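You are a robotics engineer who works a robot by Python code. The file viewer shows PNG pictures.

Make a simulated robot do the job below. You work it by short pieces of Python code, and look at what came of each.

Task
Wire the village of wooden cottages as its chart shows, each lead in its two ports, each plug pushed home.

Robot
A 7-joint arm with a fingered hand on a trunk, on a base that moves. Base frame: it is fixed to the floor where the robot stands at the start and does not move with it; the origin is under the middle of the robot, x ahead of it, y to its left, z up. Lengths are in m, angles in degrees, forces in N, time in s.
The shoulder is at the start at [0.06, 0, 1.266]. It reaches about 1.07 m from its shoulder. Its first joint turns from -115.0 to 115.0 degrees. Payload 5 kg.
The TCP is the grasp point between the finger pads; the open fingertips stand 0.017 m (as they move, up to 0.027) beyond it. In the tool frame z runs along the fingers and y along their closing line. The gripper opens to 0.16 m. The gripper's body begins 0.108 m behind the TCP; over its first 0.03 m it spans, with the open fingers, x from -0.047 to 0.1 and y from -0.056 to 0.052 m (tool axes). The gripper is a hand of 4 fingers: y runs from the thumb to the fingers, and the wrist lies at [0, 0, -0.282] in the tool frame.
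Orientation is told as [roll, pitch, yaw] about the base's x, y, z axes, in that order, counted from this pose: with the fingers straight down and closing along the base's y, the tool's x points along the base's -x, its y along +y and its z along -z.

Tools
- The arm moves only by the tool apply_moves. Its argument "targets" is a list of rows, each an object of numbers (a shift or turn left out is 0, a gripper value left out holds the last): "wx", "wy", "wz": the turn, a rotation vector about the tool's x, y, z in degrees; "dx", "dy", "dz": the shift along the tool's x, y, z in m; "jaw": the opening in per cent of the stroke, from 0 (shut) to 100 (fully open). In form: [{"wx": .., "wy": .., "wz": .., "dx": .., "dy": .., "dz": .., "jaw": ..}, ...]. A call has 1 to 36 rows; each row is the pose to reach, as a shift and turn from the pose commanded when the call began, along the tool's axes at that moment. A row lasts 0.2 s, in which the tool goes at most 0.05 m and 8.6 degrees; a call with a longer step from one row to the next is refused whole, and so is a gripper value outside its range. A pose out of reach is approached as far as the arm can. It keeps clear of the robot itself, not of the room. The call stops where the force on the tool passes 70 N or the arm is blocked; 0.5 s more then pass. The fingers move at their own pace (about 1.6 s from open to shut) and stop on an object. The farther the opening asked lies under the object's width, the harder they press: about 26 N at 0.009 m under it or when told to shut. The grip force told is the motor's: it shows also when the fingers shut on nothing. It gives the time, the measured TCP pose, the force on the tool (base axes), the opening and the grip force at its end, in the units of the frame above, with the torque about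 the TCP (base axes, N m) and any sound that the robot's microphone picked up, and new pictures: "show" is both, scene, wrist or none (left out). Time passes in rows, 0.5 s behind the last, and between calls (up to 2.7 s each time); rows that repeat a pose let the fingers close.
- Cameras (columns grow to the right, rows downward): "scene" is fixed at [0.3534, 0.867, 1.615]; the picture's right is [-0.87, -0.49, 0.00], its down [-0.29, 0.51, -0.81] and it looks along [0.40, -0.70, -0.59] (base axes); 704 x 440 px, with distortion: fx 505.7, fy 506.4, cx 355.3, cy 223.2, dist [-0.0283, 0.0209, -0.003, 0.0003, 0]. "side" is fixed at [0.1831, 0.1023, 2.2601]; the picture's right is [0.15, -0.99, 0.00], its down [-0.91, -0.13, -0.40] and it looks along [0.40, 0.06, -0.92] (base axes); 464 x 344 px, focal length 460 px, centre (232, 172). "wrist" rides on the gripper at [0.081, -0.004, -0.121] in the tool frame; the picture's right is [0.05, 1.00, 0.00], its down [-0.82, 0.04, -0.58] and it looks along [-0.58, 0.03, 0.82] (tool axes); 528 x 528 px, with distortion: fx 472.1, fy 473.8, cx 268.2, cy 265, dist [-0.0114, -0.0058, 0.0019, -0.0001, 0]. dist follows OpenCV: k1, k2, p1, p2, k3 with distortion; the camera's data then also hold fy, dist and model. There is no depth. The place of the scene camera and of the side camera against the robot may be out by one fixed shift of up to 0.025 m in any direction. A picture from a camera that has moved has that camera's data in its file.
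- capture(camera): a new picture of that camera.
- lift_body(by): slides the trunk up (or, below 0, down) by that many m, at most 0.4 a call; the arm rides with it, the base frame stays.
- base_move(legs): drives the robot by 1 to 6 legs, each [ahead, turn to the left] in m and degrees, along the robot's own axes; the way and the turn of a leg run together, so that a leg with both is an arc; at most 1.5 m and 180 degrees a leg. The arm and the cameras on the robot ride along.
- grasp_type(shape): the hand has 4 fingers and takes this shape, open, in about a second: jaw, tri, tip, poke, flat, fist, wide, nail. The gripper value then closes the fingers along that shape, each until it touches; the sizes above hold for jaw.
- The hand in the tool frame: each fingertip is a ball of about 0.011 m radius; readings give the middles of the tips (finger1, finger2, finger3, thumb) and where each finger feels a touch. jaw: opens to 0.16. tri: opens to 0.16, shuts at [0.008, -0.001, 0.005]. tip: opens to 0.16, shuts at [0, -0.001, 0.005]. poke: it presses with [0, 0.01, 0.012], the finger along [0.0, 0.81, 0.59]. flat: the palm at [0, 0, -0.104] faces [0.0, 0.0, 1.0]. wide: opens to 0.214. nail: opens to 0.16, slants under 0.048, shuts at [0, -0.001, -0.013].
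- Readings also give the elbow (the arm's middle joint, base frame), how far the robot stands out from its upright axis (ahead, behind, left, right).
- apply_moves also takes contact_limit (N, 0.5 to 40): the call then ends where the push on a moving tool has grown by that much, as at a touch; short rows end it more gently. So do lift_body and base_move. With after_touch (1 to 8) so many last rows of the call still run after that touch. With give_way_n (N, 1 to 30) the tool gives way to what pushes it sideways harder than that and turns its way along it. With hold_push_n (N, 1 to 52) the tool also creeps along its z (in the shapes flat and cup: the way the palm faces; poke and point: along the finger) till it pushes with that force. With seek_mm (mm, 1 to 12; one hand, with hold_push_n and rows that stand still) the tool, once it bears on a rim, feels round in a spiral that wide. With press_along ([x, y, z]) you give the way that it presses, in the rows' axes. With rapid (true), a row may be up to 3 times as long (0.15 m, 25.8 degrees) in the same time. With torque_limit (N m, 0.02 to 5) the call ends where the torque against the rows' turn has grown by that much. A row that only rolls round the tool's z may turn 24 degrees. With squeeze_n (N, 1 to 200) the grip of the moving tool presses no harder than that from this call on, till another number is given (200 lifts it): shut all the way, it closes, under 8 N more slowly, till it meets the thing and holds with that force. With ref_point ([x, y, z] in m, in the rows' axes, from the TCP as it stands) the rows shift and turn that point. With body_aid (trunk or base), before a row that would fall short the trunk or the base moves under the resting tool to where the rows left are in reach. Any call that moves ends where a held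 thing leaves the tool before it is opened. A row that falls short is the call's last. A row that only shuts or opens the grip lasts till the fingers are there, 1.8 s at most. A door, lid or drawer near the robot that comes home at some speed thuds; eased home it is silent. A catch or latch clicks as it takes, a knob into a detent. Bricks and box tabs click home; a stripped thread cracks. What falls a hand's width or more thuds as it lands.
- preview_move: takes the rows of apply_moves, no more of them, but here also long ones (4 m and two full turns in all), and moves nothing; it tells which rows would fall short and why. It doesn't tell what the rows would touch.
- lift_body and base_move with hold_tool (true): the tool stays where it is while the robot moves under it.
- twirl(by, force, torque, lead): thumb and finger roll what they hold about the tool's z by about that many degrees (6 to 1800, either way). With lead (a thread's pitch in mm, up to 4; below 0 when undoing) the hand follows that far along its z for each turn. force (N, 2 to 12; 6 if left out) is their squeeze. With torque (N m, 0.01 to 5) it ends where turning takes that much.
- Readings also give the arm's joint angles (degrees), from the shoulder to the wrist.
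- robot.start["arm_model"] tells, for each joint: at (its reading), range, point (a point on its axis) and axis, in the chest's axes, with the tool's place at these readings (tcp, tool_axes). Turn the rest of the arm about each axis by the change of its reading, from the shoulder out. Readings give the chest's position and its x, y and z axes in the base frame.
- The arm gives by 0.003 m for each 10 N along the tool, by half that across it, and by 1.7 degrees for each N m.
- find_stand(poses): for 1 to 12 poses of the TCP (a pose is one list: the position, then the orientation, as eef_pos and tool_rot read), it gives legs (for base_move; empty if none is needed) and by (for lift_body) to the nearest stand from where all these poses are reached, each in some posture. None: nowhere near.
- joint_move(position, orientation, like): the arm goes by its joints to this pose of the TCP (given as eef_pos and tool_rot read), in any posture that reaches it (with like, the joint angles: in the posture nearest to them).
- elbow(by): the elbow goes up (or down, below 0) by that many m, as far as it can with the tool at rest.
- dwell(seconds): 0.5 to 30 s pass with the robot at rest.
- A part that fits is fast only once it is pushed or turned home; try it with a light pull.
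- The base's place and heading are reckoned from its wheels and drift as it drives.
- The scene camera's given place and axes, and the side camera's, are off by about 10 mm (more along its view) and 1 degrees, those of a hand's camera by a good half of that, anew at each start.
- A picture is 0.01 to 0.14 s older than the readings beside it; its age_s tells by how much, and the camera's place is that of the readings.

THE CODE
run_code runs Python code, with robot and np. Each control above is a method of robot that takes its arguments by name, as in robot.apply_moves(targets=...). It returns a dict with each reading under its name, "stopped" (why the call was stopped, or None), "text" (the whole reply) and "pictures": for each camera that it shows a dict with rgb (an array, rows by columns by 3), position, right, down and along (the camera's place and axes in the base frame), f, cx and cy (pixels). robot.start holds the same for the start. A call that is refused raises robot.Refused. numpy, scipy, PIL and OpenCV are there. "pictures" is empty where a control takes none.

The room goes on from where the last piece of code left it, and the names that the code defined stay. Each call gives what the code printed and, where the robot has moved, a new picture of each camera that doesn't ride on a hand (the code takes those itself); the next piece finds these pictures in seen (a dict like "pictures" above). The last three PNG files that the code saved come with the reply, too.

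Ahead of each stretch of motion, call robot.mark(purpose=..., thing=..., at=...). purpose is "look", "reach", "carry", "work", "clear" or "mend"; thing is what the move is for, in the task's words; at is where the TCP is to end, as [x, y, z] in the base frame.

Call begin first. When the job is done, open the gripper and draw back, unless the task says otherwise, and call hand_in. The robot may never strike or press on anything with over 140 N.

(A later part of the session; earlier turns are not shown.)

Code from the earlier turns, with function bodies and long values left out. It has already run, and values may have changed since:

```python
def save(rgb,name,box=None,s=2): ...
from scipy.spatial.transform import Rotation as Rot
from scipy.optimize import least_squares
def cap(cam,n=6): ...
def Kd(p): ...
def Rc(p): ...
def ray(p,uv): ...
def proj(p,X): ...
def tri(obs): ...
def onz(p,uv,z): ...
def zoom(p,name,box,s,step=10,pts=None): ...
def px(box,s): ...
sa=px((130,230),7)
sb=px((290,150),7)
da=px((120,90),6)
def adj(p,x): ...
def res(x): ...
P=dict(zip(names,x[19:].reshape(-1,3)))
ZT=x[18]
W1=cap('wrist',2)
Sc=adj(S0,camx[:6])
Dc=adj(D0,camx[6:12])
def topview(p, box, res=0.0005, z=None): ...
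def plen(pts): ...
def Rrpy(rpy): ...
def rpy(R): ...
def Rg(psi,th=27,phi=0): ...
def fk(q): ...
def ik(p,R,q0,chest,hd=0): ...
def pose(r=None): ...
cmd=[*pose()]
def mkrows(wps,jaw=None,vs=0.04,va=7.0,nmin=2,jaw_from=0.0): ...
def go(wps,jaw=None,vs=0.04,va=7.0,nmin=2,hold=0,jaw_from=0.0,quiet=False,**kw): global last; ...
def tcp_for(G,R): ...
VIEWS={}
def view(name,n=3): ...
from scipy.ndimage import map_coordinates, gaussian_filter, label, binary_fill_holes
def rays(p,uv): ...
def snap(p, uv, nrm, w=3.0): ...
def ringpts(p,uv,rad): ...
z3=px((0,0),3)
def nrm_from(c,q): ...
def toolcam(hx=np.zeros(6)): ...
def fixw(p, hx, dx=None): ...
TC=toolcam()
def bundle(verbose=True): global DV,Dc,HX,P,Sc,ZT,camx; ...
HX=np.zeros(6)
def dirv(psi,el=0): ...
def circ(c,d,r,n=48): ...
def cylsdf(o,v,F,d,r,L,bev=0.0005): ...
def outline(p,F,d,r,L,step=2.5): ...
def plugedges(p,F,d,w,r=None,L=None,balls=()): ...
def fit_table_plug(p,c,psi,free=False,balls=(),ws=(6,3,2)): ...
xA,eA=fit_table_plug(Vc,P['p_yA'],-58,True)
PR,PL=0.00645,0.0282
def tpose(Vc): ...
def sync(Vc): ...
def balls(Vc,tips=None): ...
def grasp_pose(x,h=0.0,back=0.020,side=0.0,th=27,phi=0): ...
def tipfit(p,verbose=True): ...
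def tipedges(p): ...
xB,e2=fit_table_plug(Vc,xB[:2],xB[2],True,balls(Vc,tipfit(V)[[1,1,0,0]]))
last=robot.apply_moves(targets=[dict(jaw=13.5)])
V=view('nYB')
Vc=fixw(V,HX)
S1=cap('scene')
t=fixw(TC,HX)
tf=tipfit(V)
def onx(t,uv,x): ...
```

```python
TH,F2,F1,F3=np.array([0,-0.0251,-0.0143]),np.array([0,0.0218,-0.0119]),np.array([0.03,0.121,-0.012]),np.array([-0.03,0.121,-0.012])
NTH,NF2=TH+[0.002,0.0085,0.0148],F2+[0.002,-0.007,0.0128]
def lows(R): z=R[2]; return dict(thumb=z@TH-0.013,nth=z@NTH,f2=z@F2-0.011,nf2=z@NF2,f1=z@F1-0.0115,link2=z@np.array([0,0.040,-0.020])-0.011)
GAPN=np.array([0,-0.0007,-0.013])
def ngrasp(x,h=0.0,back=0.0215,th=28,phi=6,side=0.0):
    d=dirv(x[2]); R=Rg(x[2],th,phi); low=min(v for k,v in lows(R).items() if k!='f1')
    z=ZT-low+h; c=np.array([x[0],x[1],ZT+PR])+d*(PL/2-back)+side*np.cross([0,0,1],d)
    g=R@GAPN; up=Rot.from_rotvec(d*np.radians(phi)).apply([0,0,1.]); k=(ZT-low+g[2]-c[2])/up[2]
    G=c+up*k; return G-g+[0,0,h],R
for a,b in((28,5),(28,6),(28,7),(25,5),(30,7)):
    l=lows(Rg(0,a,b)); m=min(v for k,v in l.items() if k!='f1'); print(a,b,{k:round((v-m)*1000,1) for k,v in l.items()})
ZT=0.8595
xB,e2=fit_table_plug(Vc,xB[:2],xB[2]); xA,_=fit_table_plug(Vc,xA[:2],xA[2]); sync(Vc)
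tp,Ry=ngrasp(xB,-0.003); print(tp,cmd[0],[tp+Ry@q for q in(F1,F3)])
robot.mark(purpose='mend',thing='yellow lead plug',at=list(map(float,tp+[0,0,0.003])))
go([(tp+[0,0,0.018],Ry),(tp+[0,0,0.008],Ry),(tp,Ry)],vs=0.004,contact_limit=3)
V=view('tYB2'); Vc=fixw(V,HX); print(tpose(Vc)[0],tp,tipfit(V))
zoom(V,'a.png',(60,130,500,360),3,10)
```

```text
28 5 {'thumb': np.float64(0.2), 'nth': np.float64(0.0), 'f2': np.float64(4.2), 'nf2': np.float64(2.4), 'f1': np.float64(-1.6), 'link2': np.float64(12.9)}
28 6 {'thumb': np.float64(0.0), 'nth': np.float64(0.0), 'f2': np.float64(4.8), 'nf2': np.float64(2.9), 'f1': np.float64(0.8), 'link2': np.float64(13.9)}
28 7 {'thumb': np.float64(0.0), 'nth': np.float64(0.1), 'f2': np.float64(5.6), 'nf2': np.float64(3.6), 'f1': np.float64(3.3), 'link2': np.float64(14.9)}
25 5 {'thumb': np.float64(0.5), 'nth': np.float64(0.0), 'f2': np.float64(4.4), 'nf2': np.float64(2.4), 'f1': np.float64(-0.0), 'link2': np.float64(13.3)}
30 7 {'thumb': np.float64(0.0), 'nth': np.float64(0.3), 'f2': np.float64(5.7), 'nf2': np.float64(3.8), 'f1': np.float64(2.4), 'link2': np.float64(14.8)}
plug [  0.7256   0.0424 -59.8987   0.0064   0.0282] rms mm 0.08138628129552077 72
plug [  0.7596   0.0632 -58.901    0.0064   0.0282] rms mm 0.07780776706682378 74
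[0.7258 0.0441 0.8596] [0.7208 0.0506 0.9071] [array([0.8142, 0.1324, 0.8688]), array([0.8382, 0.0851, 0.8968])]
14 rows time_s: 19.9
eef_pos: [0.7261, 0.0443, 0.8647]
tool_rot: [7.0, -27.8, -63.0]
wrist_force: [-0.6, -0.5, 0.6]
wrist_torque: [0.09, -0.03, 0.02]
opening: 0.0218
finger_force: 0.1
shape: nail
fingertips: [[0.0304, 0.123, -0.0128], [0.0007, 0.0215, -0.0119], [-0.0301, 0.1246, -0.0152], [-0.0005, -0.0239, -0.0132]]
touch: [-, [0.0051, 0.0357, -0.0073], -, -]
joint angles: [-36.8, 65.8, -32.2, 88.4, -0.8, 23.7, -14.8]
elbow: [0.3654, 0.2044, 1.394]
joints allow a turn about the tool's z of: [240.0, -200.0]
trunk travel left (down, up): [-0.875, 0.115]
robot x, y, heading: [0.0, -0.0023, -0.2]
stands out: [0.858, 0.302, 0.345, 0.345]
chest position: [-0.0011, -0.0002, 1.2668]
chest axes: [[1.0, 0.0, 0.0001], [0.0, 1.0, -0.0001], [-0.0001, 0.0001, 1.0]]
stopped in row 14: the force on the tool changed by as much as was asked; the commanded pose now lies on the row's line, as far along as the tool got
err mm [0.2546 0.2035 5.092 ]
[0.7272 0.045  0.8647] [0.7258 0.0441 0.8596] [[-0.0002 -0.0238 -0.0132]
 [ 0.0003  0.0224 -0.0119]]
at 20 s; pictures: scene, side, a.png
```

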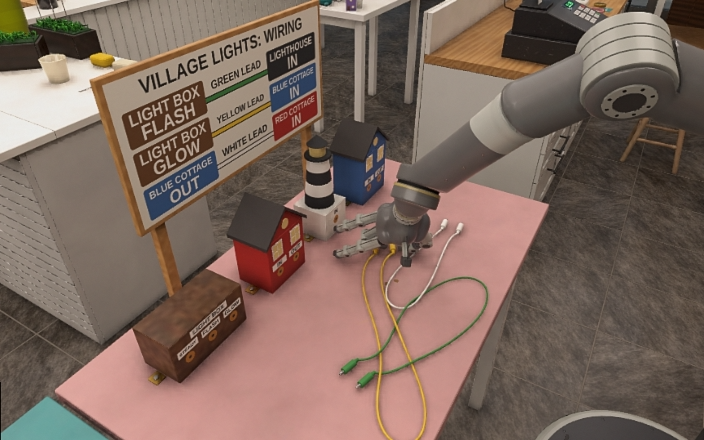

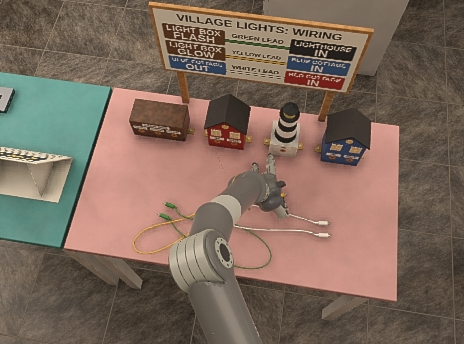

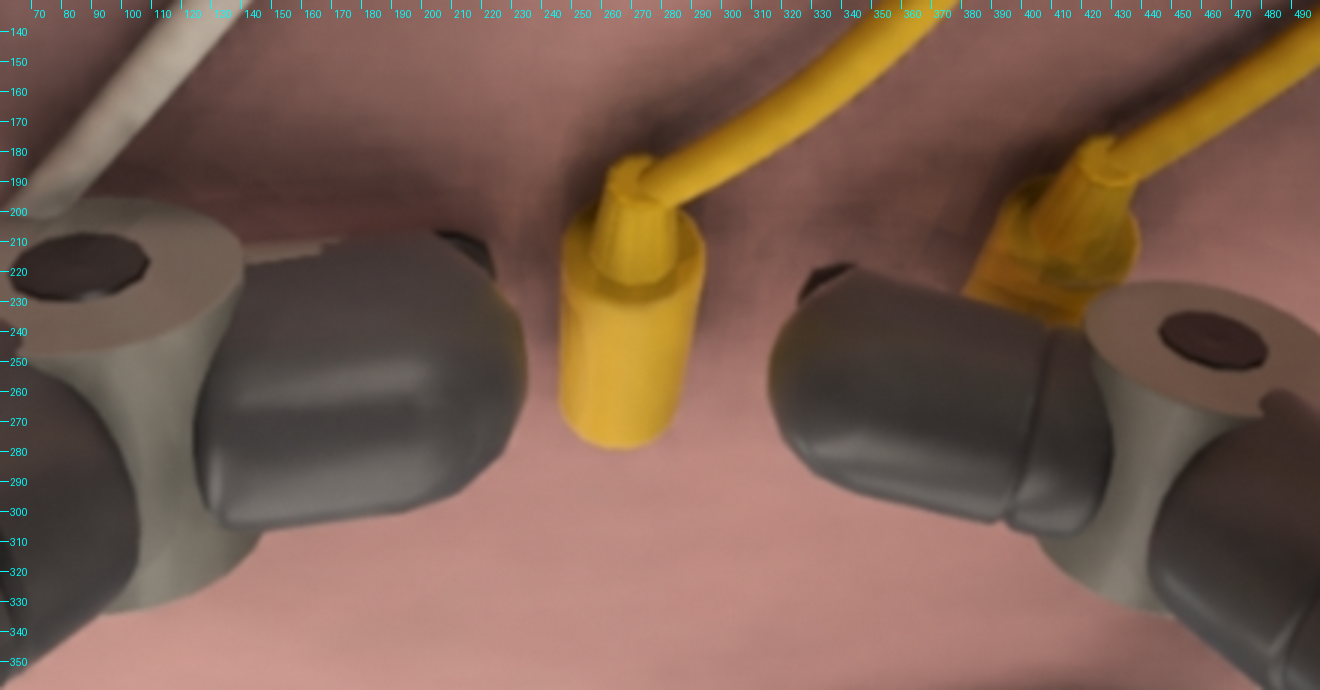

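```python
xB,e2=fit_table_plug(Vc,xB[:2],xB[2],True); sync(Vc)
tp,Ry=ngrasp(xB,-0.003,side=-0.0007); print(cmd[1].T@(tp-cmd[0]))
t1=tp.copy(); t1[2]=cmd[0][2]+0.0005
rows=mkrows([(t1,Ry)],jaw=9,nmin=1)[-1:]; rows+=[dict(mkrows([(tp+[0,0,h],Ry)],jaw=9)[-1]) for h in(0.004,0.003,0.002,0.001,0)]
last=robot.apply_moves(targets=rows,contact_limit=3); print(last['text'])
V=view('tYB3'); Vc=fixw(V,HX); print(tpose(Vc)[0],tp,tipfit(V))
zoom(V,'a.png',(60,130,500,360),3,10)
```

```text
plug [  0.7268   0.042  -59.8807   0.0065   0.0284] rms mm 0.055557781031761025 73
[ 0.0013 -0.002   0.0049]
time_s: 21.5
eef_pos: [0.7257, 0.0428, 0.864]
tool_rot: [6.8, -27.9, -63.5]
wrist_force: [-0.2, 0.7, 2.3]
wrist_torque: [-0.04, 0.02, -0.02]
opening: 0.0144
finger_force: 0.0
shape: nail
fingertips: [[0.0296, 0.1242, -0.0143], [-0.0006, 0.0193, -0.0105], [-0.0302, 0.1226, -0.013], [0.0004, -0.0202, -0.014]]
touch: [-, -, -, [0.0079, -0.0208, -0.0021]]
joint angles: [-36.8, 66.0, -32.3, 88.3, -0.7, 24.0, -14.5]
elbow: [0.3672, 0.2045, 1.3929]
joints allow a turn about the tool's z of: [240.0, -200.0]
trunk travel left (down, up): [-0.875, 0.115]
robot x, y, heading: [0.0, -0.0023, -0.2]
stands out: [0.857, 0.302, 0.345, 0.345]
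chest position: [-0.0011, -0.0001, 1.2668]
chest axes: [[1.0, 0.0, 0.0001], [0.0, 1.0, -0.0002], [-0.0001, 0.0002, 1.0]]
stopped in row 5: the force on the tool changed by as much as was asked; the commanded pose now lies on the row's line, as far along as the tool got
[0.7261 0.0437 0.8643] [0.7265 0.0433 0.8596] [[-0.0001 -0.0198 -0.014 ]
 [-0.0004  0.0195 -0.0105]]
at 22 s; pictures: scene, side, a.png
```

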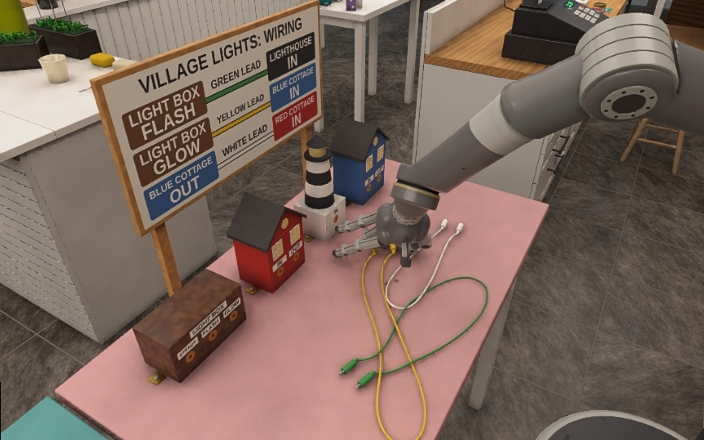

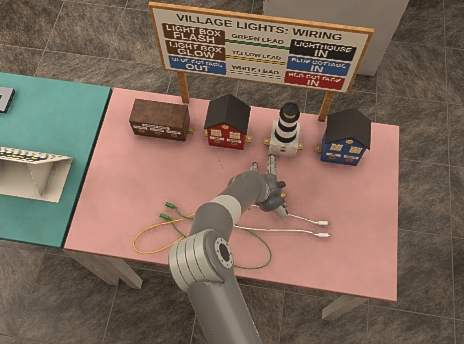

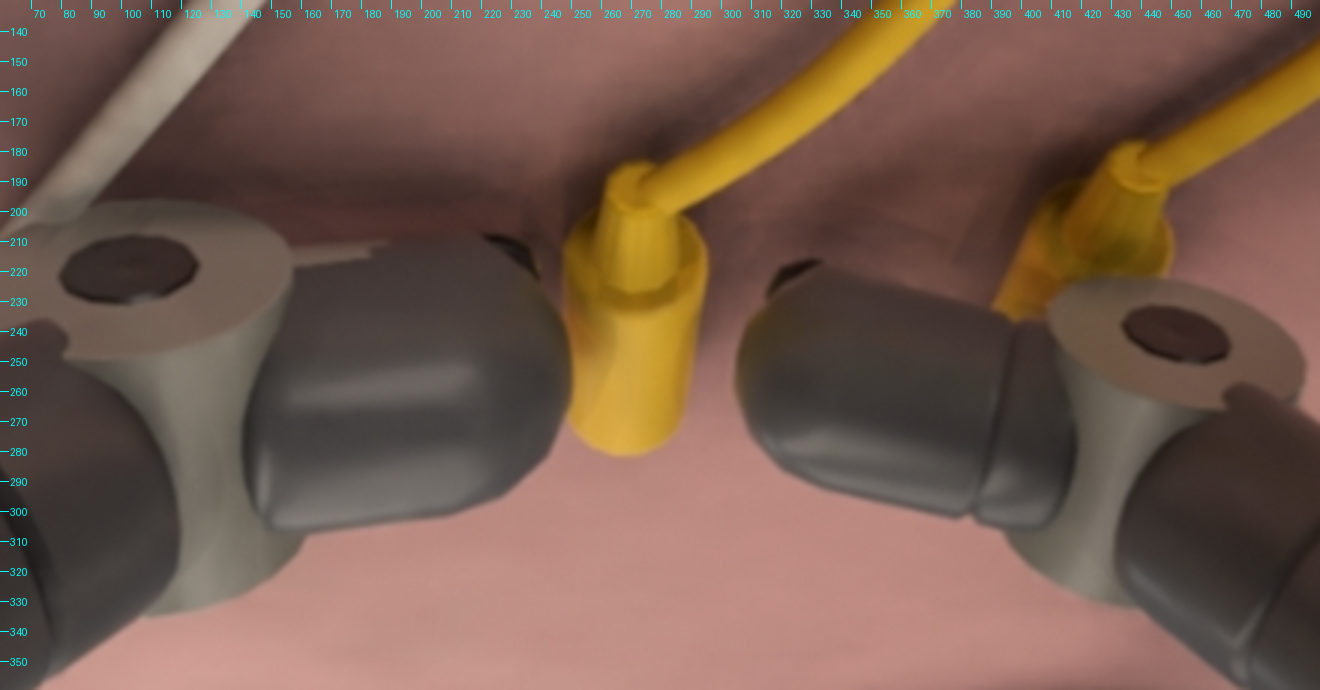

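```python
sync(Vc); dn=list(map(float,cmd[1].T@np.array([0,0,-1.])))
last=robot.apply_moves(targets=[dict(jaw=0),dict(jaw=0)],squeeze_n=8,hold_push_n=4,press_along=dn); print(last['text'])
V=view('gYB2'); Vc=fixw(V,HX); print(tpose(Vc)[0],tipfit(V))
zoom(V,'a.png',(160,150,380,330),6,10)
```

```text
time_s: 23.5
eef_pos: [0.726, 0.0431, 0.8643]
tool_rot: [7.5, -27.7, -63.7]
wrist_force: [1.8, 0.3, 4.5]
mean force: [0.28, 0.11, 3.58]
wrist_torque: [0.32, -0.31, -0.04]
opening: 0.0048
finger_force: 7.8
shape: nail
fingertips: [[0.0304, 0.1147, -0.0066], [0.0004, 0.0137, -0.0115], [-0.03, 0.111, -0.0039], [0.0, -0.0158, -0.0145]]
touch: [[0.0339, 0.1131, 0.0005], [-0.0011, 0.0039, -0.0042], -, [-0.0004, -0.0073, -0.0043]]
joint angles: [-36.8, 65.8, -32.1, 88.8, -0.3, 22.9, -14.2]
elbow: [0.363, 0.2013, 1.3947]
joints allow a turn about the tool's z of: [240.0, -200.0]
trunk travel left (down, up): [-0.875, 0.115]
robot x, y, heading: [0.0, -0.0023, -0.2]
stands out: [0.85, 0.302, 0.345, 0.345]
chest position: [-0.0012, -0.0002, 1.2668]
chest axes: [[1.0, 0.0, 0.0002], [0.0, 1.0, -0.0002], [-0.0002, 0.0002, 1.0]]
[0.7253 0.0432 0.8628] [[ 0.0007 -0.0163 -0.0145]
 [-0.0001  0.0139 -0.0115]]
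at 24 s; pictures: scene, side, a.png
```

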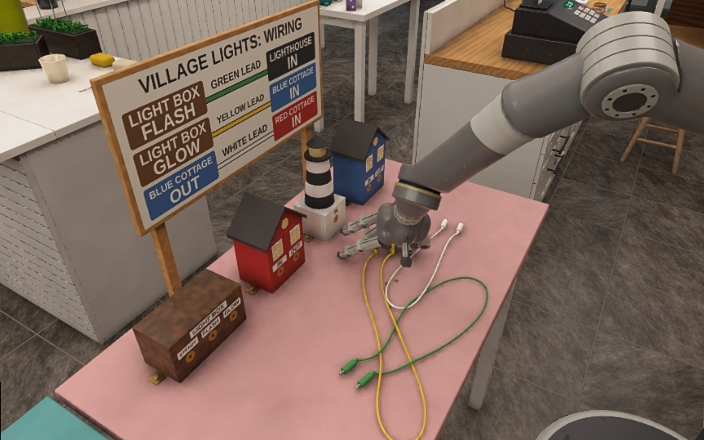

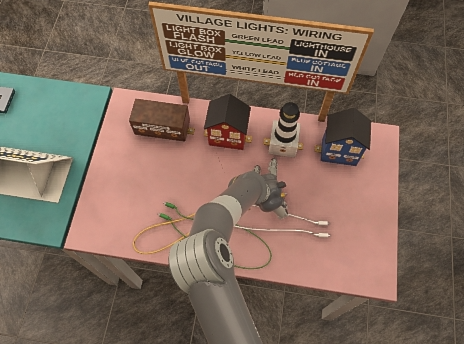

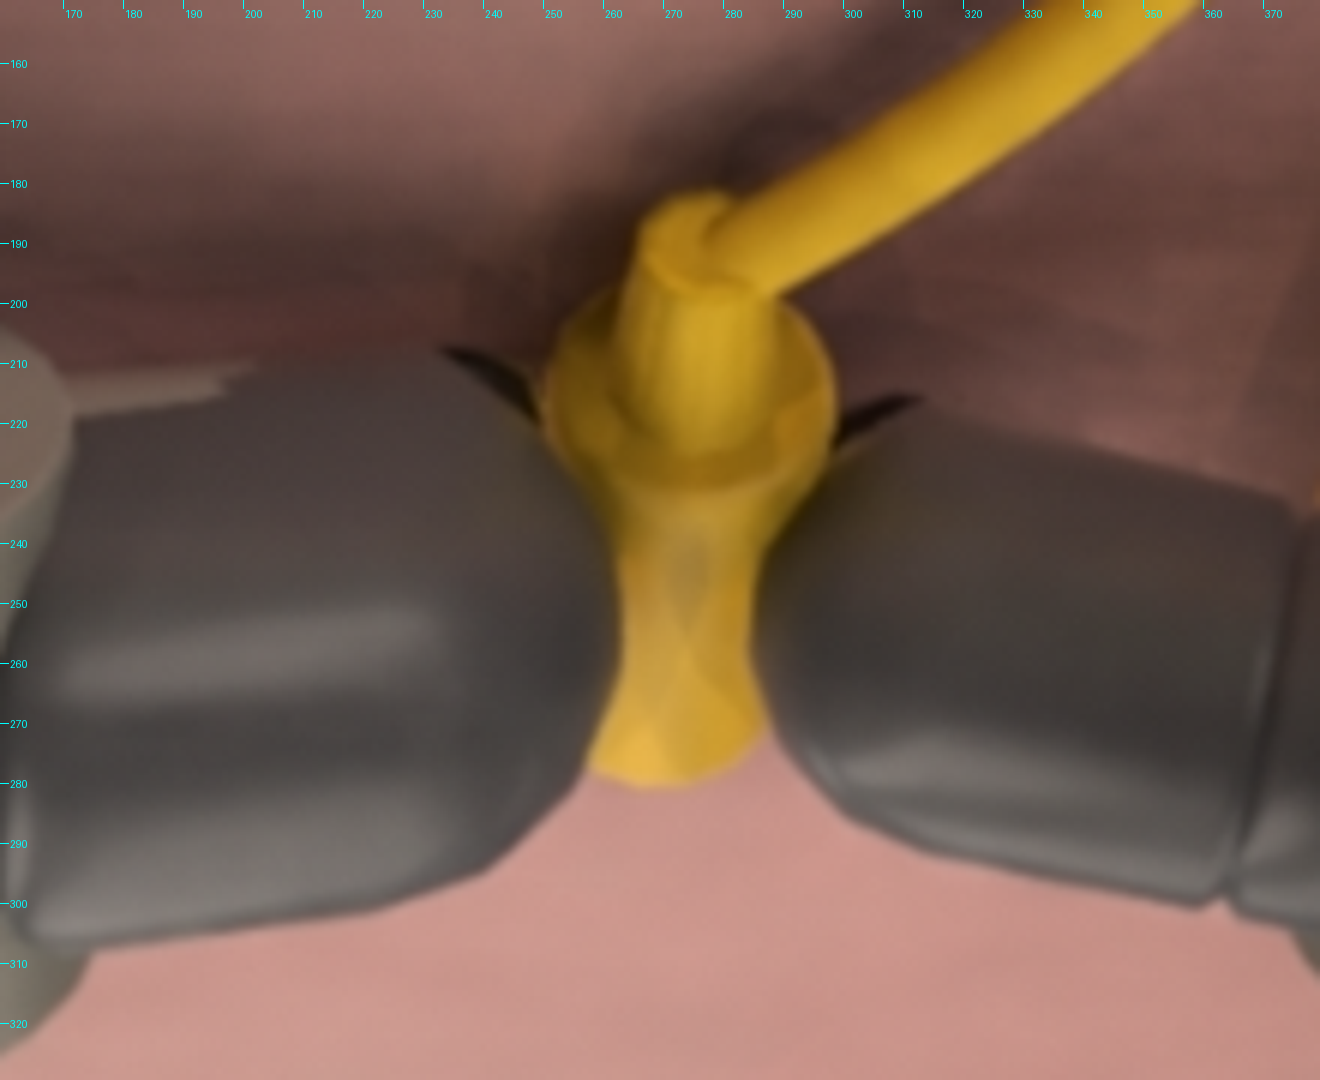

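```python
sync(Vc)
robot.mark(purpose='carry',thing='yellow lead plug',at=list(map(float,cmd[0]+[0,0,0.033])))
go([(cmd[0]+[0,0,0.033],cmd[1])],vs=0.008)
V=view('lYB2'); Vc=fixw(V,HX); print(tpose(Vc)[0],tipfit(V))
zoom(V,'a.png',(160,110,380,330),6,10)
S1=cap('scene'); zoom(S1,'b.png',(320,160,450,280),9)
```

```text
5 rows time_s: 25.1
eef_pos: [0.7259, 0.0419, 0.8965]
tool_rot: [6.9, -27.8, -63.5]
wrist_force: [0.9, 0.1, -0.6]
wrist_torque: [-0.01, -0.01, 0.01]
opening: 0.0048
finger_force: 3.3
shape: nail
fingertips: [[0.0305, 0.105, -0.0008], [0.0004, 0.0137, -0.0115], [-0.0296, 0.1054, -0.0008], [0.0, -0.0158, -0.0145]]
touch: [-, [-0.0008, 0.0053, -0.0042], -, [0.0005, -0.0074, -0.005]]
joint angles: [-37.3, 62.3, -32.9, 90.1, -2.0, 25.9, -15.9]
elbow: [0.3562, 0.2021, 1.4148]
joints allow a turn about the tool's z of: [240.0, -200.0]
trunk travel left (down, up): [-0.875, 0.115]
robot x, y, heading: [0.0, -0.0023, -0.2]
stands out: [0.846, 0.302, 0.345, 0.345]
chest position: [-0.0009, -0.0002, 1.2668]
chest axes: [[1.0, 0.0, -0.0001], [0.0, 1.0, -0.0001], [0.0001, 0.0001, 1.0]]
err mm [ 0.574  -1.2688  0.7458]
[0.7247 0.044  0.8955] [[ 0.002  -0.0161 -0.0145]
 [ 0.0001  0.0138 -0.0115]]
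at 25 s; pictures: scene, side, a.png, b.png
```

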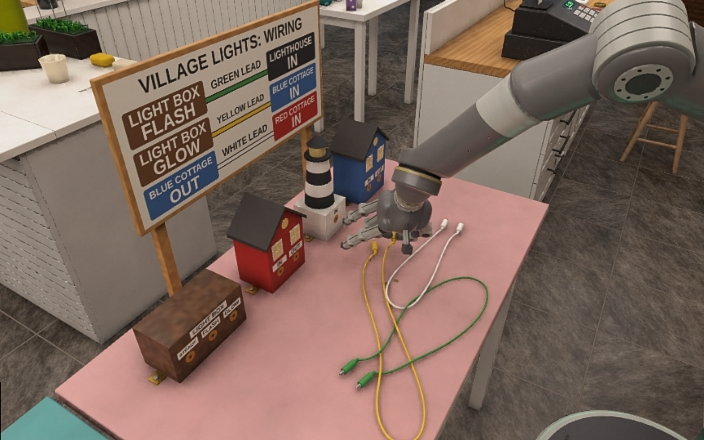

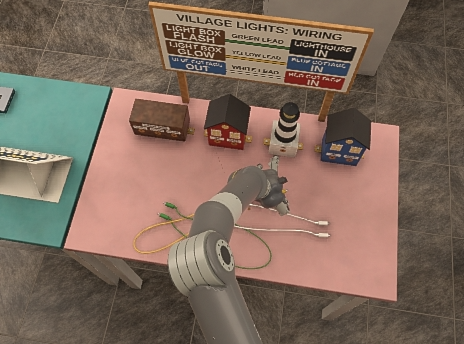

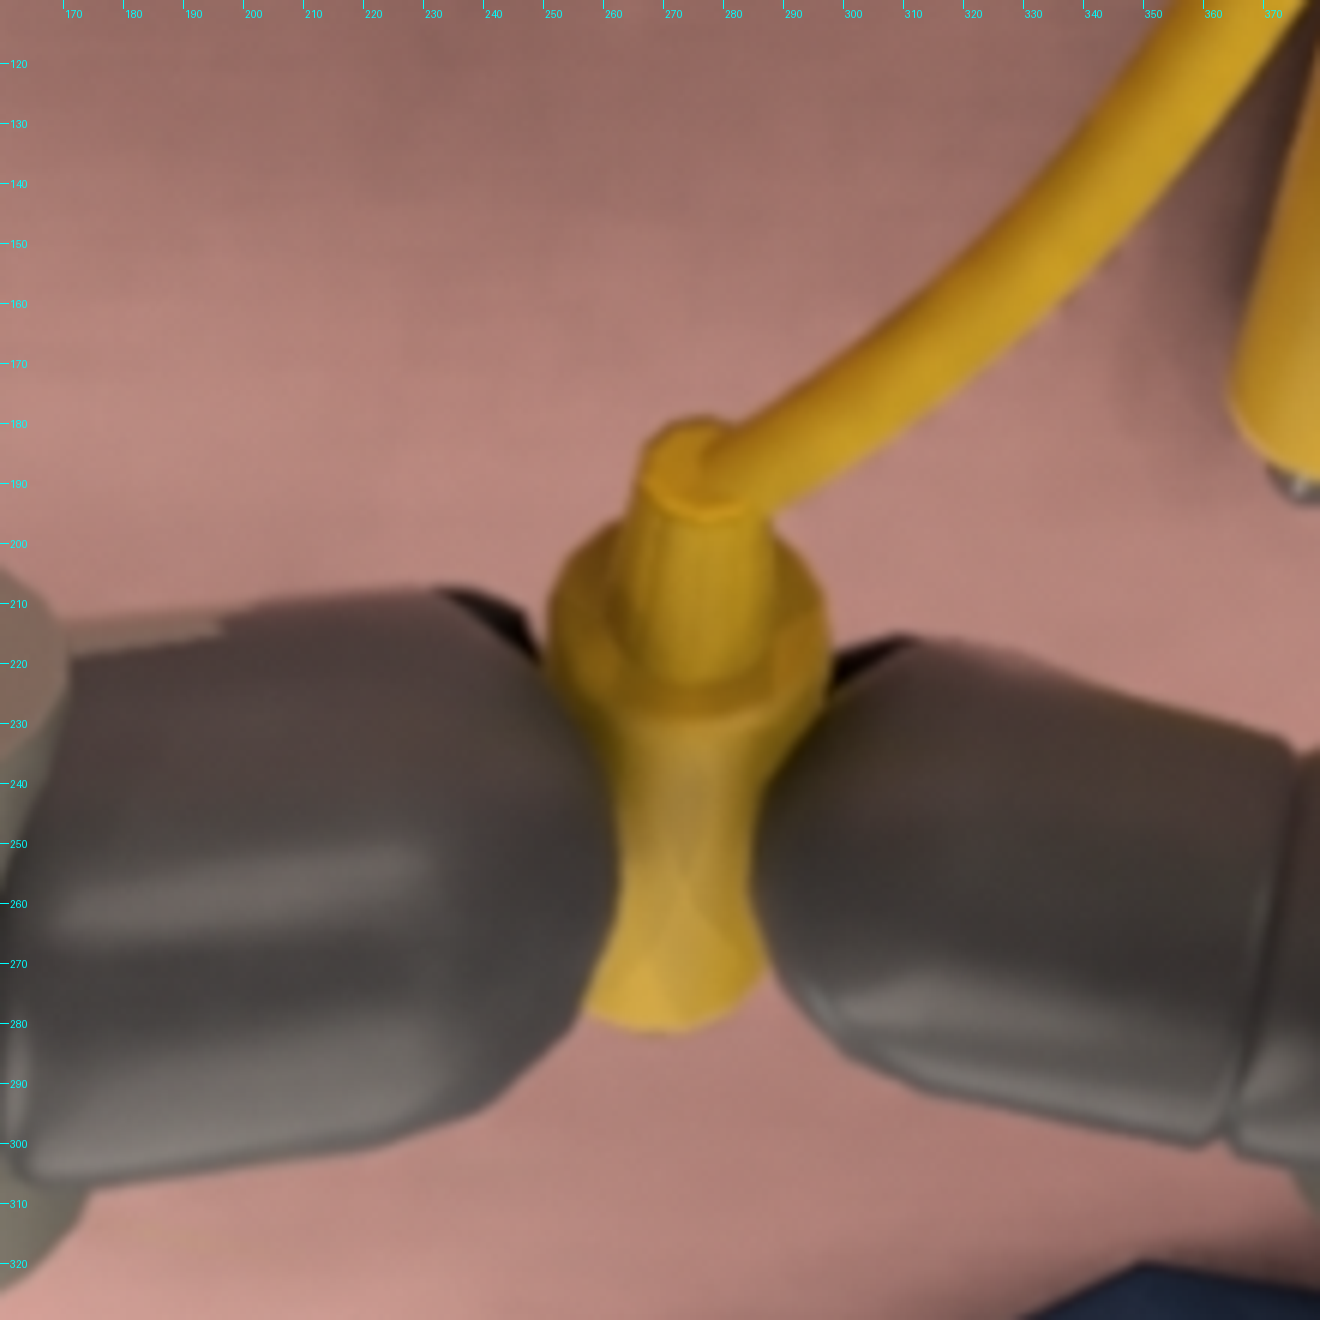

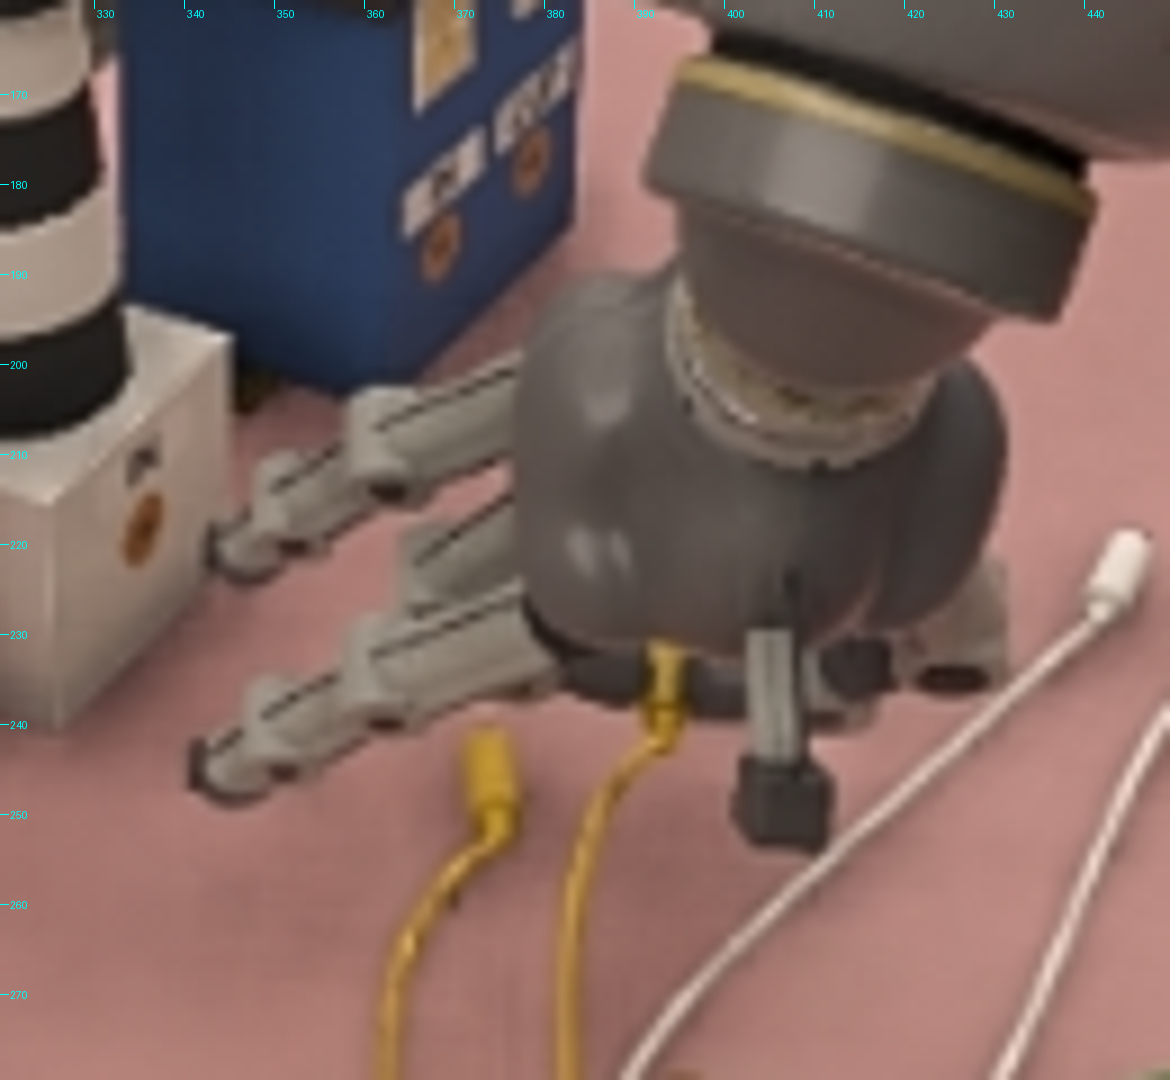

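```python
Vt=fixw(VIEWS['tYB2'],HX); xt,et=fit_table_plug(Vt,xB[:2],xB[2])
Ft=np.array([xt[0],xt[1],ZT+PR])+dirv(xt[2])*PL/2; dt=dirv(xt[2])
zoom(Vt,'a.png',(230,170,320,290),11,10,np.r_[proj(Vt,circ(Ft-dt*PL,dt,PR-0.0003,24)),proj(Vt,circ(Ft-dt*(PL+0.010),dt,0.0026,16)),proj(Vt,circ(Ft,dt,PR-0.0003,24))])
zoom(V,'b.png',(230,170,320,290),11,10)
```

```text
plug [  0.7269   0.0418 -59.9165   0.0065   0.0282] rms mm 0.07919203266041021 73
at 25 s; pictures: a.png, b.png
```

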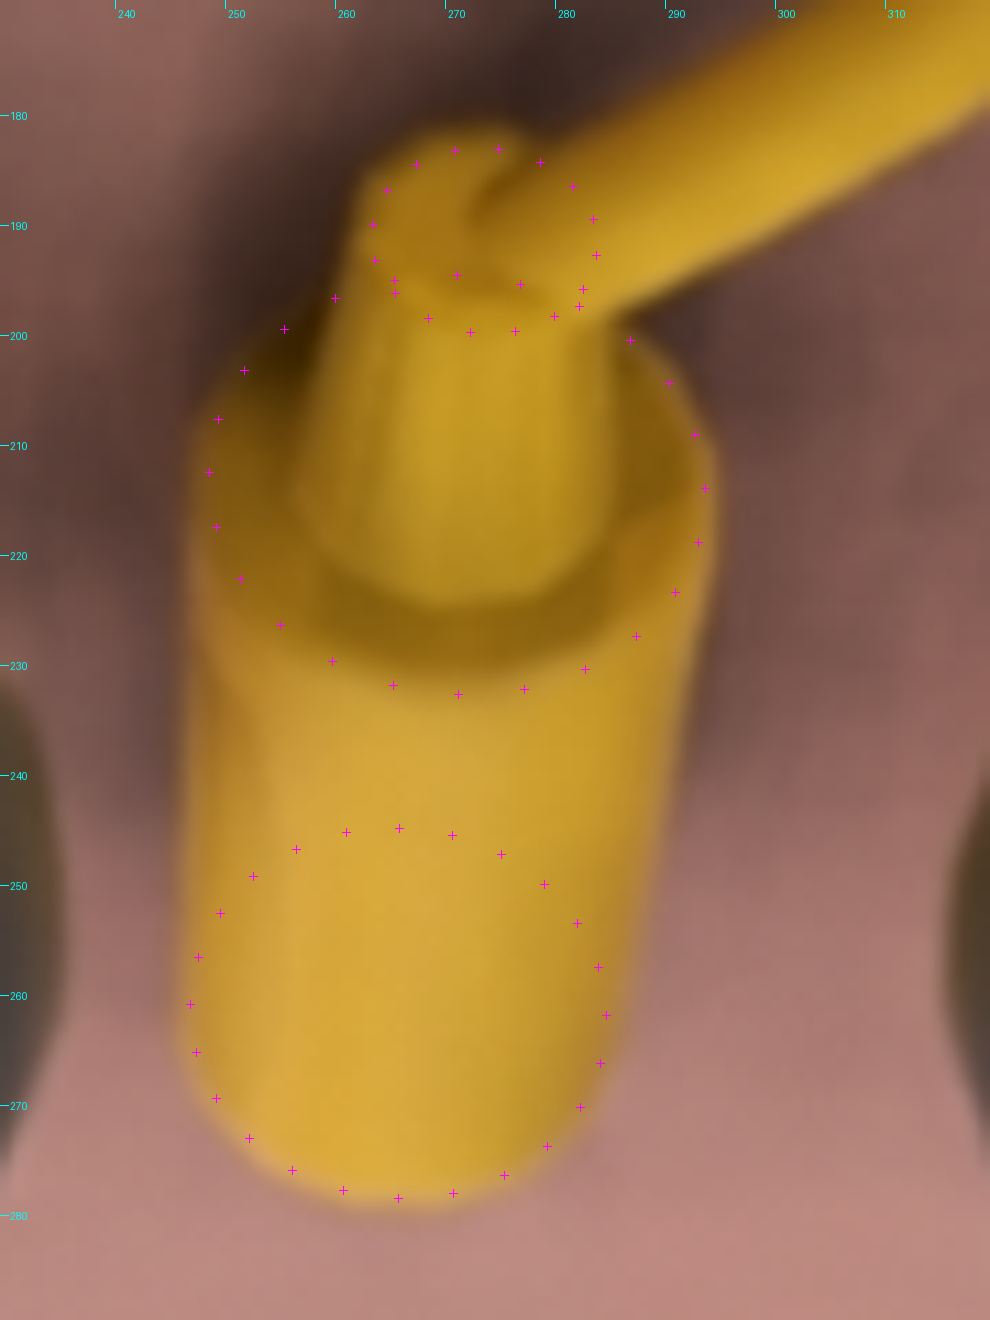

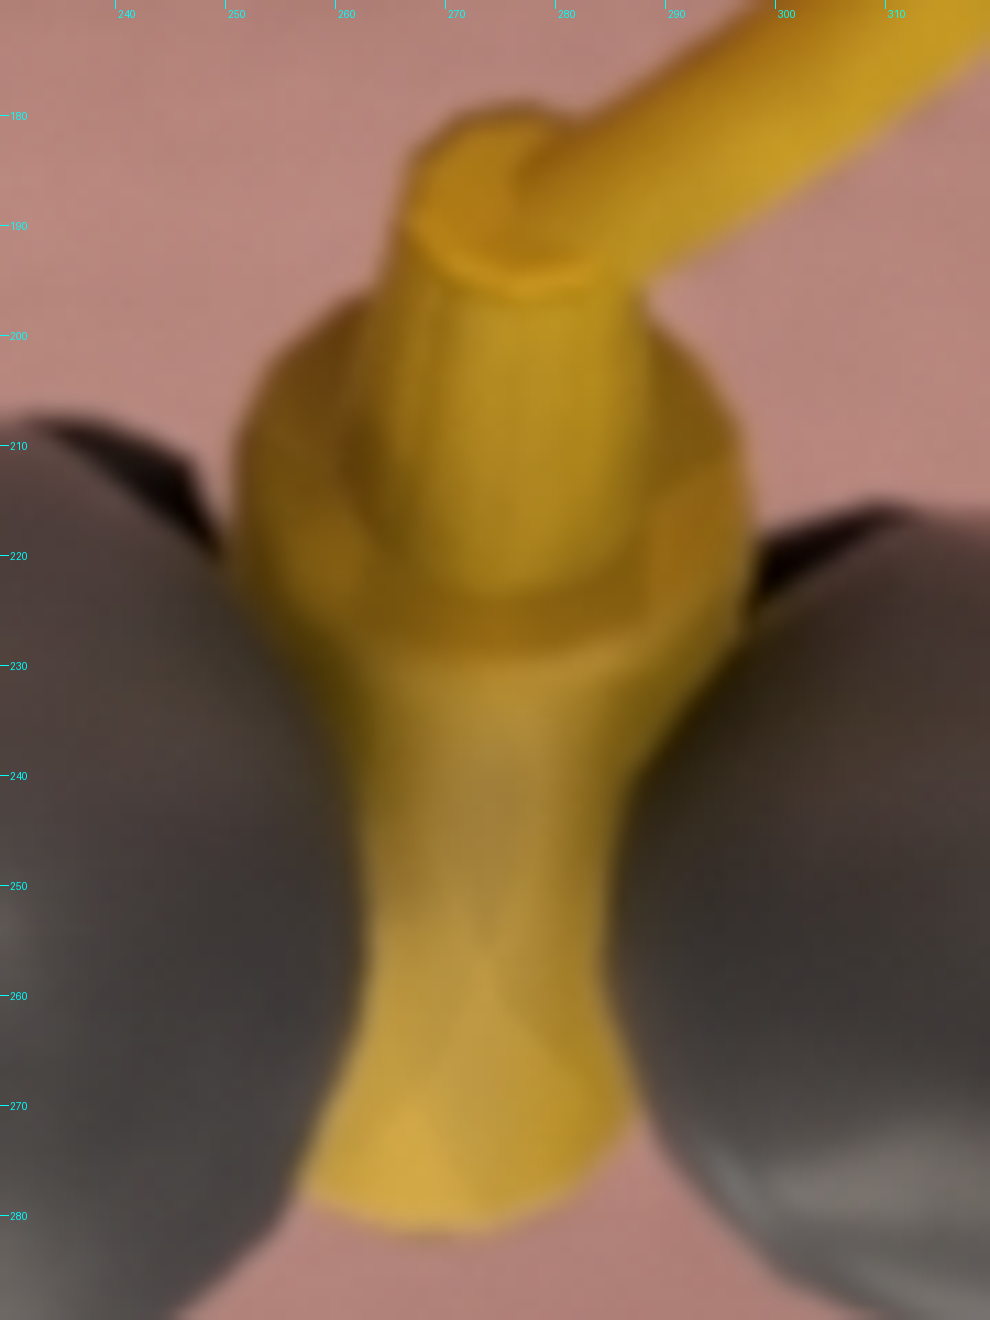

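```python
CR,CL=0.0028,0.0103
def endedges(p,F,d,w,angs=None):
    c=F-d*(PL+CL); q=proj(p,circ(c,d,CR,28)); u=proj(p,c); n=nrm_from(u,q)
    ax_=u-proj(p,F); ax_/=np.linalg.norm(ax_); ok=n@ax_>-0.05
    im=p['rgb'].astype(float); col=lambda e:np.stack([map_coordinates(im[...,k],[e[:,1],e[:,0]],order=1,mode='nearest') for k in range(3)],1)
    e,st=snap(p,q[ok],n[ok],w); a=col(e-2.5*n[ok]); b=col(e+3.5*n[ok]); a/=a.sum(1)[:,None]; b/=b.sum(1)[:,None]
    return e[(np.linalg.norm(a-b,axis=1)>0.035)&(st>3)]
def circres(o,v,c,d,r): t=((c-o)@d)/(v@d); return np.linalg.norm(o+v*t[:,None]-c,axis=1)-r
for nm,x_ in(('tYB2',xt),):
    e=endedges(Vt,Ft,dt,3); o,v=rays(Vt,e)
    s=least_squares(lambda x:circres(o,v,Ft-dt*(PL+x[1]),dt,x[0])*5000,[CR,CL],x_scale=1e-3); print(s.x,len(e),s.fun.round(1))
CR,CL=s.x
def astool(p): 
    t=fixw(TC,HX); t['rgb']=p['rgb']; return t
def dtool(a,b): a,b=np.radians([a,b]); return np.array([-np.cos(a)*np.cos(b),np.sin(b),np.sin(a)*np.cos(b)])  # tilt, side angle
def fit_hand(p,x0,ws=(5,3,2),show='b.png',pen=None):
    t=astool(p); tf=tipfit(p); bl=[(tf[0],0.013),(tf[1],0.011)]; x=np.array(x0,float)
    for w in ws:
        F,d=x[:3],dtool(*x[3:]); e=plugedges(t,F,d,w,balls=bl+[(tf[0]+[0,0.006,0.012],0.004),(tf[1]+[0,-0.005,0.010],0.004)]); e2=endedges(t,F,d,w); o,v=rays(t,e); o,v2=rays(t,e2)
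        def f(x):
            F,d=x[:3],dtool(*x[3:]); r=[cylsdf(o,v,F,d,PR,PL)/0.0001,circres(o,v2,F-d*(PL+CL),d,CR)/0.00012]
            if pen is not None: r.append([(sum(np.linalg.norm(np.cross(c-F,d))-rad-PR for c,rad in bl)+pen)/0.0002])
            return np.concatenate(r)
        s=least_squares(f,x,loss='soft_l1',x_scale=[1e-3]*3+[2,2]); x=s.x
    F,d=x[:3],dtool(*x[3:]); sd=np.sqrt(np.diag(np.linalg.inv(s.jac.T@s.jac)))
    print('held',x,'sd',sd,'n',len(e),len(e2),'rms',np.sqrt(np.mean(s.fun**2)).round(2),'pad gaps',[round((np.linalg.norm(np.cross(c-F,d))-rad-PR)*1000,2) for c,rad in bl],'pinch behind front',[round((F-c)@d*1000,1) for c,rad in bl])
    if show: zoom(p,show,(215,150,335,310),8,10,np.r_[e,e2,proj(t,circ(F-d*PL,d,PR-0.0005,16))])
    return x
pt,Rt=tpose(Vt); Ftool=Rt.T@(Ft-pt); dtl=Rt.T@dt; print(Ftool,dtl,np.degrees(np.arctan2(dtl[2],-dtl[0])),np.degrees(np.arcsin(dtl[1])))
H=fit_hand(VIEWS['tYB2'],[*Ftool,28,0],show=None)
H=fit_hand(VIEWS['gYB2'],H+[0,0.0012,0,0,0],show='a.png')
H=fit_hand(V,H)
```

```text
[0.003  0.0101] 10 [ 0.1  0.3 -0.4 -0.7 -0.3 -0.3 -0.1  0.5  0.1  0.7]
[-0.0155 -0.0018  0.0066] [-0.8837 -0.0058  0.4681] 27.909373259680336 -0.3315637596214982
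held [-0.0146 -0.0018  0.0054 28.4677 -0.3262] sd [0.0002 0.     0.0003 0.1933 0.085 ] n 73 10 rms 0.53 pad gaps [np.float64(4.59), np.float64(7.93)] pinch behind front [np.float64(21.3), np.float64(21.5)]
held [-0.0131 -0.001   0.0027 28.9939 -0.5508] sd [0.0004 0.0001 0.0005 0.3411 0.1701] n 26 9 rms 0.6 pad gaps [np.float64(-1.91), np.float64(-1.49)] pinch behind front [np.float64(20.3), np.float64(18.5)]
held [-0.0163 -0.0009  0.0062 24.4227 -0.452 ] sd [0.0004 0.0001 0.0005 0.3617 0.1581] n 27 10 rms 0.66 pad gaps [np.float64(-0.36), np.float64(-0.21)] pinch behind front [np.float64(25.1), np.float64(22.3)]
at 25 s; pictures: a.png, b.png
```

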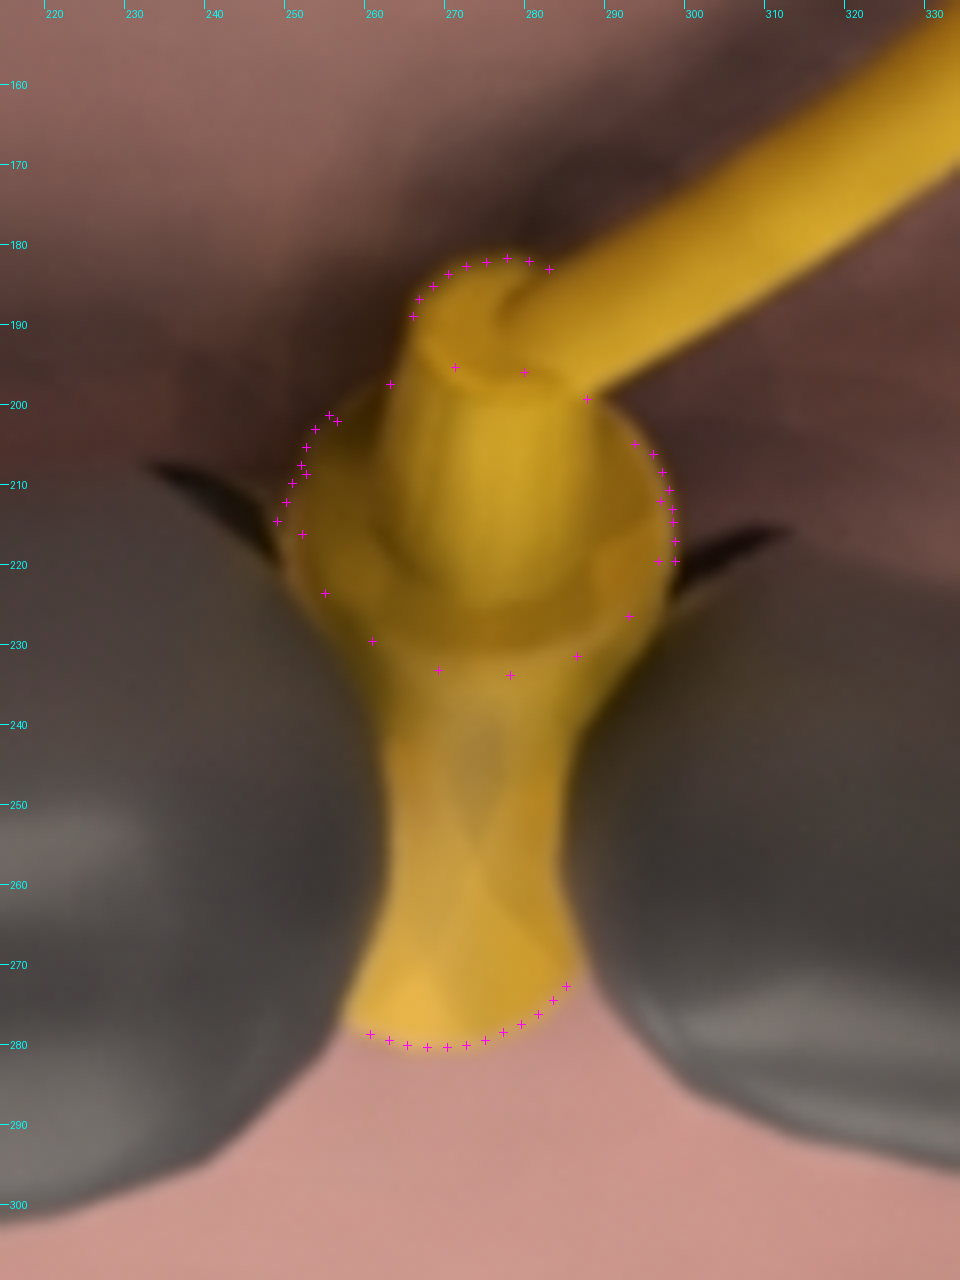

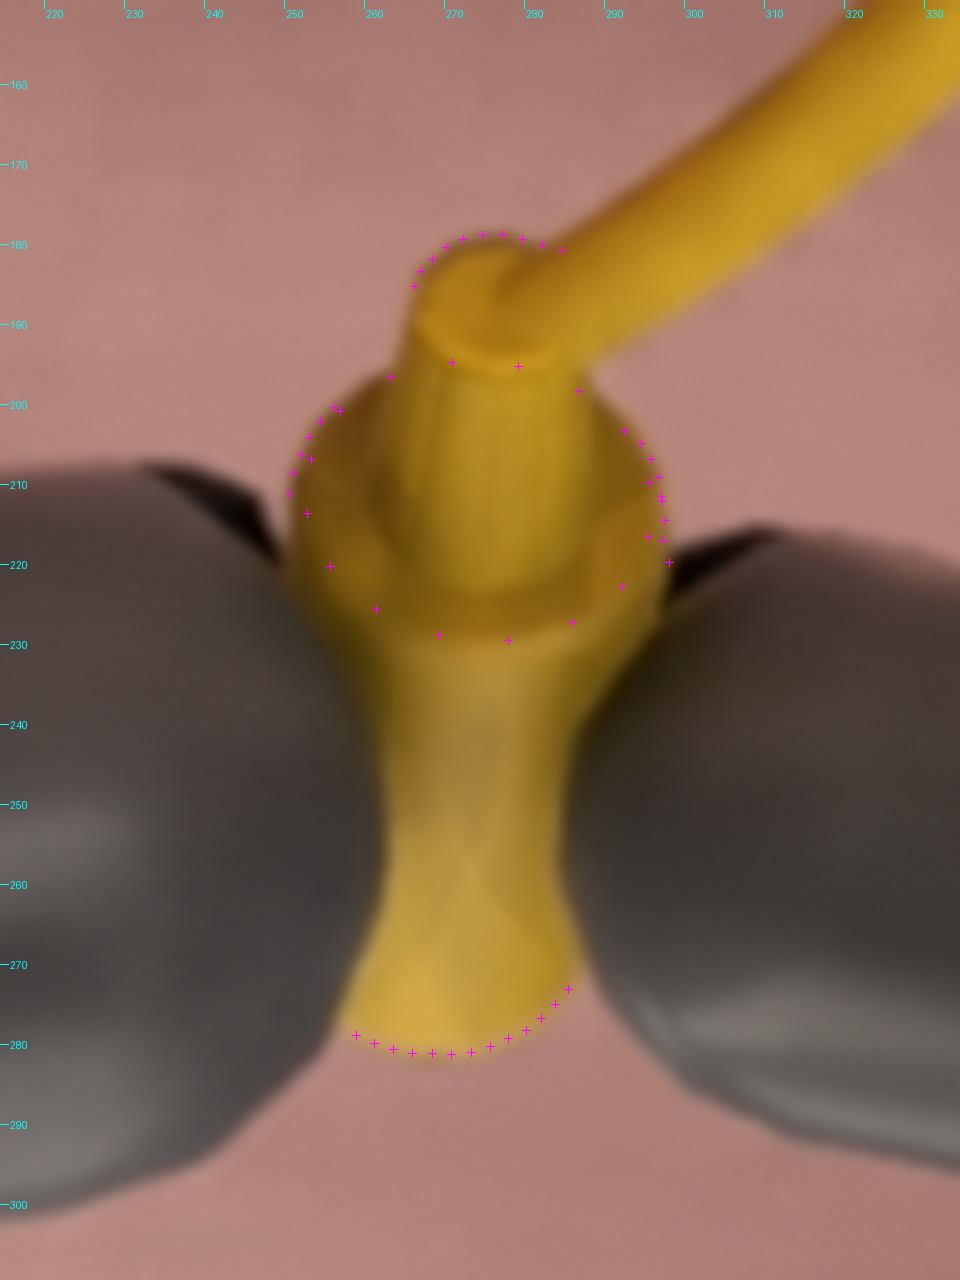

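```python
z2=px((0,0),2); s3=px((90,0),3)
Vp=fixw(VIEWS['preYB2'],HX,DV['preYB2']); Wc=fixw(W1,HX,DV['W'])
print('blue eave L top',tri([(Vp,z3(1108,1450)),(Sc,sb(520,70)),(Dc,da(1234,318)),(Wc,z2(815,968))]))
print('blue eave L low',tri([(Vp,z3(1115,1418)),(Sc,sb(514,90)),(Wc,z2(810,960))]))
print('blue eave R',tri([(Dc,da(1499,357)),(Wc,z2(562,958))]))
print('blue peak',tri([(Dc,da(1392,281)),(Sc,s3(866,381))]))
print('red eave L',tri([(Sc,sa(960,150)),(Dc,da(507,231))]))
print('red eave R',tri([(Sc,sb(118,460)),(Dc,da(757,268))]))
print('lh TFL',tri([(Sc,sb(248,458)),(Dc,da(901,327))]), P['lhTFR'])
print('lh top',tri([(Sc,s3(677,405)),(Dc,da(1026,85))]))
pt,Rt=tpose(Vc); s9=px((320,160),9)
def ontool(p,uv,x):
    o,v=ray(p,uv); o=Rt.T@(o-pt); v=Rt.T@v; return o+v*(x-o[0])/v[0]
for nm,q,x_ in(('f3 PIP',s9(390,489),-0.017),('f3 DIP',s9(293,547),-0.018),('f3 tip',s9(238,553),-0.03),('f1 PIP',s9(388,723),0.043),('f1 DIP',s9(283,771),0.042),('f1 tip',s9(222,775),0.03)): print(nm,ontool(Sc,q,x_))
print(proj(Sc,pt+V['tips']@Rt.T),s9(238,553),s9(222,775))
print({k:P[k] for k in P if k.isupper() or k.startswith('t_')})
zoom(S1,'b.png',(320,160,450,280),9,10,proj(Sc,pt+np.r_[V['tips'],[[0.081,-0.004,-0.121]]]@Rt.T))
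```

```text
blue eave L top (array([ 0.8634, -0.0707,  0.999 ]), [array([2. , 1.3]), array([-0.1,  0.3]), array([0.3, 0.4]), array([-0.1,  0.3])])
blue eave L low (array([ 0.8655, -0.0711,  0.9921]), [array([ 0.8, -0.6]), array([ 0.1, -0.4]), array([ 0.1, -0.7])])
blue eave R (array([ 0.8621, -0.2057,  0.9982]), [array([ 0.1, -0.1]), array([ 0.4, -0.2])])
blue peak (array([ 0.8608, -0.1363,  1.0616]), [array([0. , 0.4]), array([-0.4, -0.3])])
red eave L (array([0.8704, 0.3115, 0.981 ]), [array([-0.4, -0.2]), array([0. , 0.3])])
red eave R (array([0.8664, 0.1775, 0.9846]), [array([-0., -0.]), array([-0., -0.])])
lh TFL (array([0.87  , 0.0985, 0.9348]), [array([0.5, 0.3]), array([-0. , -0.5])]) [0.8705 0.0076 0.9338]
lh top (array([0.9186, 0.0545, 1.1072]), [array([-0.4, -0.2]), array([0. , 0.3])])
f3 PIP [-0.017   0.0759 -0.0619]
f3 DIP [-0.018   0.0961 -0.0238]
f3 tip [-0.03    0.108   0.0066]
f1 PIP [ 0.043   0.0735 -0.0569]
f1 DIP [ 0.042   0.0954 -0.021 ]
f1 tip [0.03   0.1084 0.0121]
[[346.139  243.6853]
 [387.1716 232.9666]
 [347.3365 219.7997]
 [400.2121 233.3299]] [345.9444 220.9444] [344.1667 245.6111]
{'STEADY': array([0.8774, 0.5334, 0.8985]), 'FLASH': array([0.8762, 0.4771, 0.8985]), 'GLOW': array([0.8762, 0.4208, 0.8985]), 'RIN': array([0.8742, 0.2736, 0.8985]), 'ROUT': array([0.8736, 0.2173, 0.8985]), 'LIN': array([0.8716, 0.0531, 0.8983]), 'BIN': array([ 0.869 , -0.11  ,  0.8986]), 'BOUT': array([ 0.8681, -0.1662,  0.8985]), 't_boxL': array([0.8808, 0.5655, 0.8593]), 't_boxR': array([0.8777, 0.3882, 0.8593]), 't_redL': array([0.8757, 0.3044, 0.8592]), 't_redR': array([0.8741, 0.185 , 0.8592]), 't_blueL': array([ 0.8706, -0.0793,  0.8593]), 't_blueR': array([ 0.8687, -0.1974,  0.8593]), 't_cornerNR': array([ 0.4457, -0.3312,  0.8589]), 't_cornerFR': array([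 1.0417, -0.34  ,  0.8593])}
at 25 s; pictures: b.png
```

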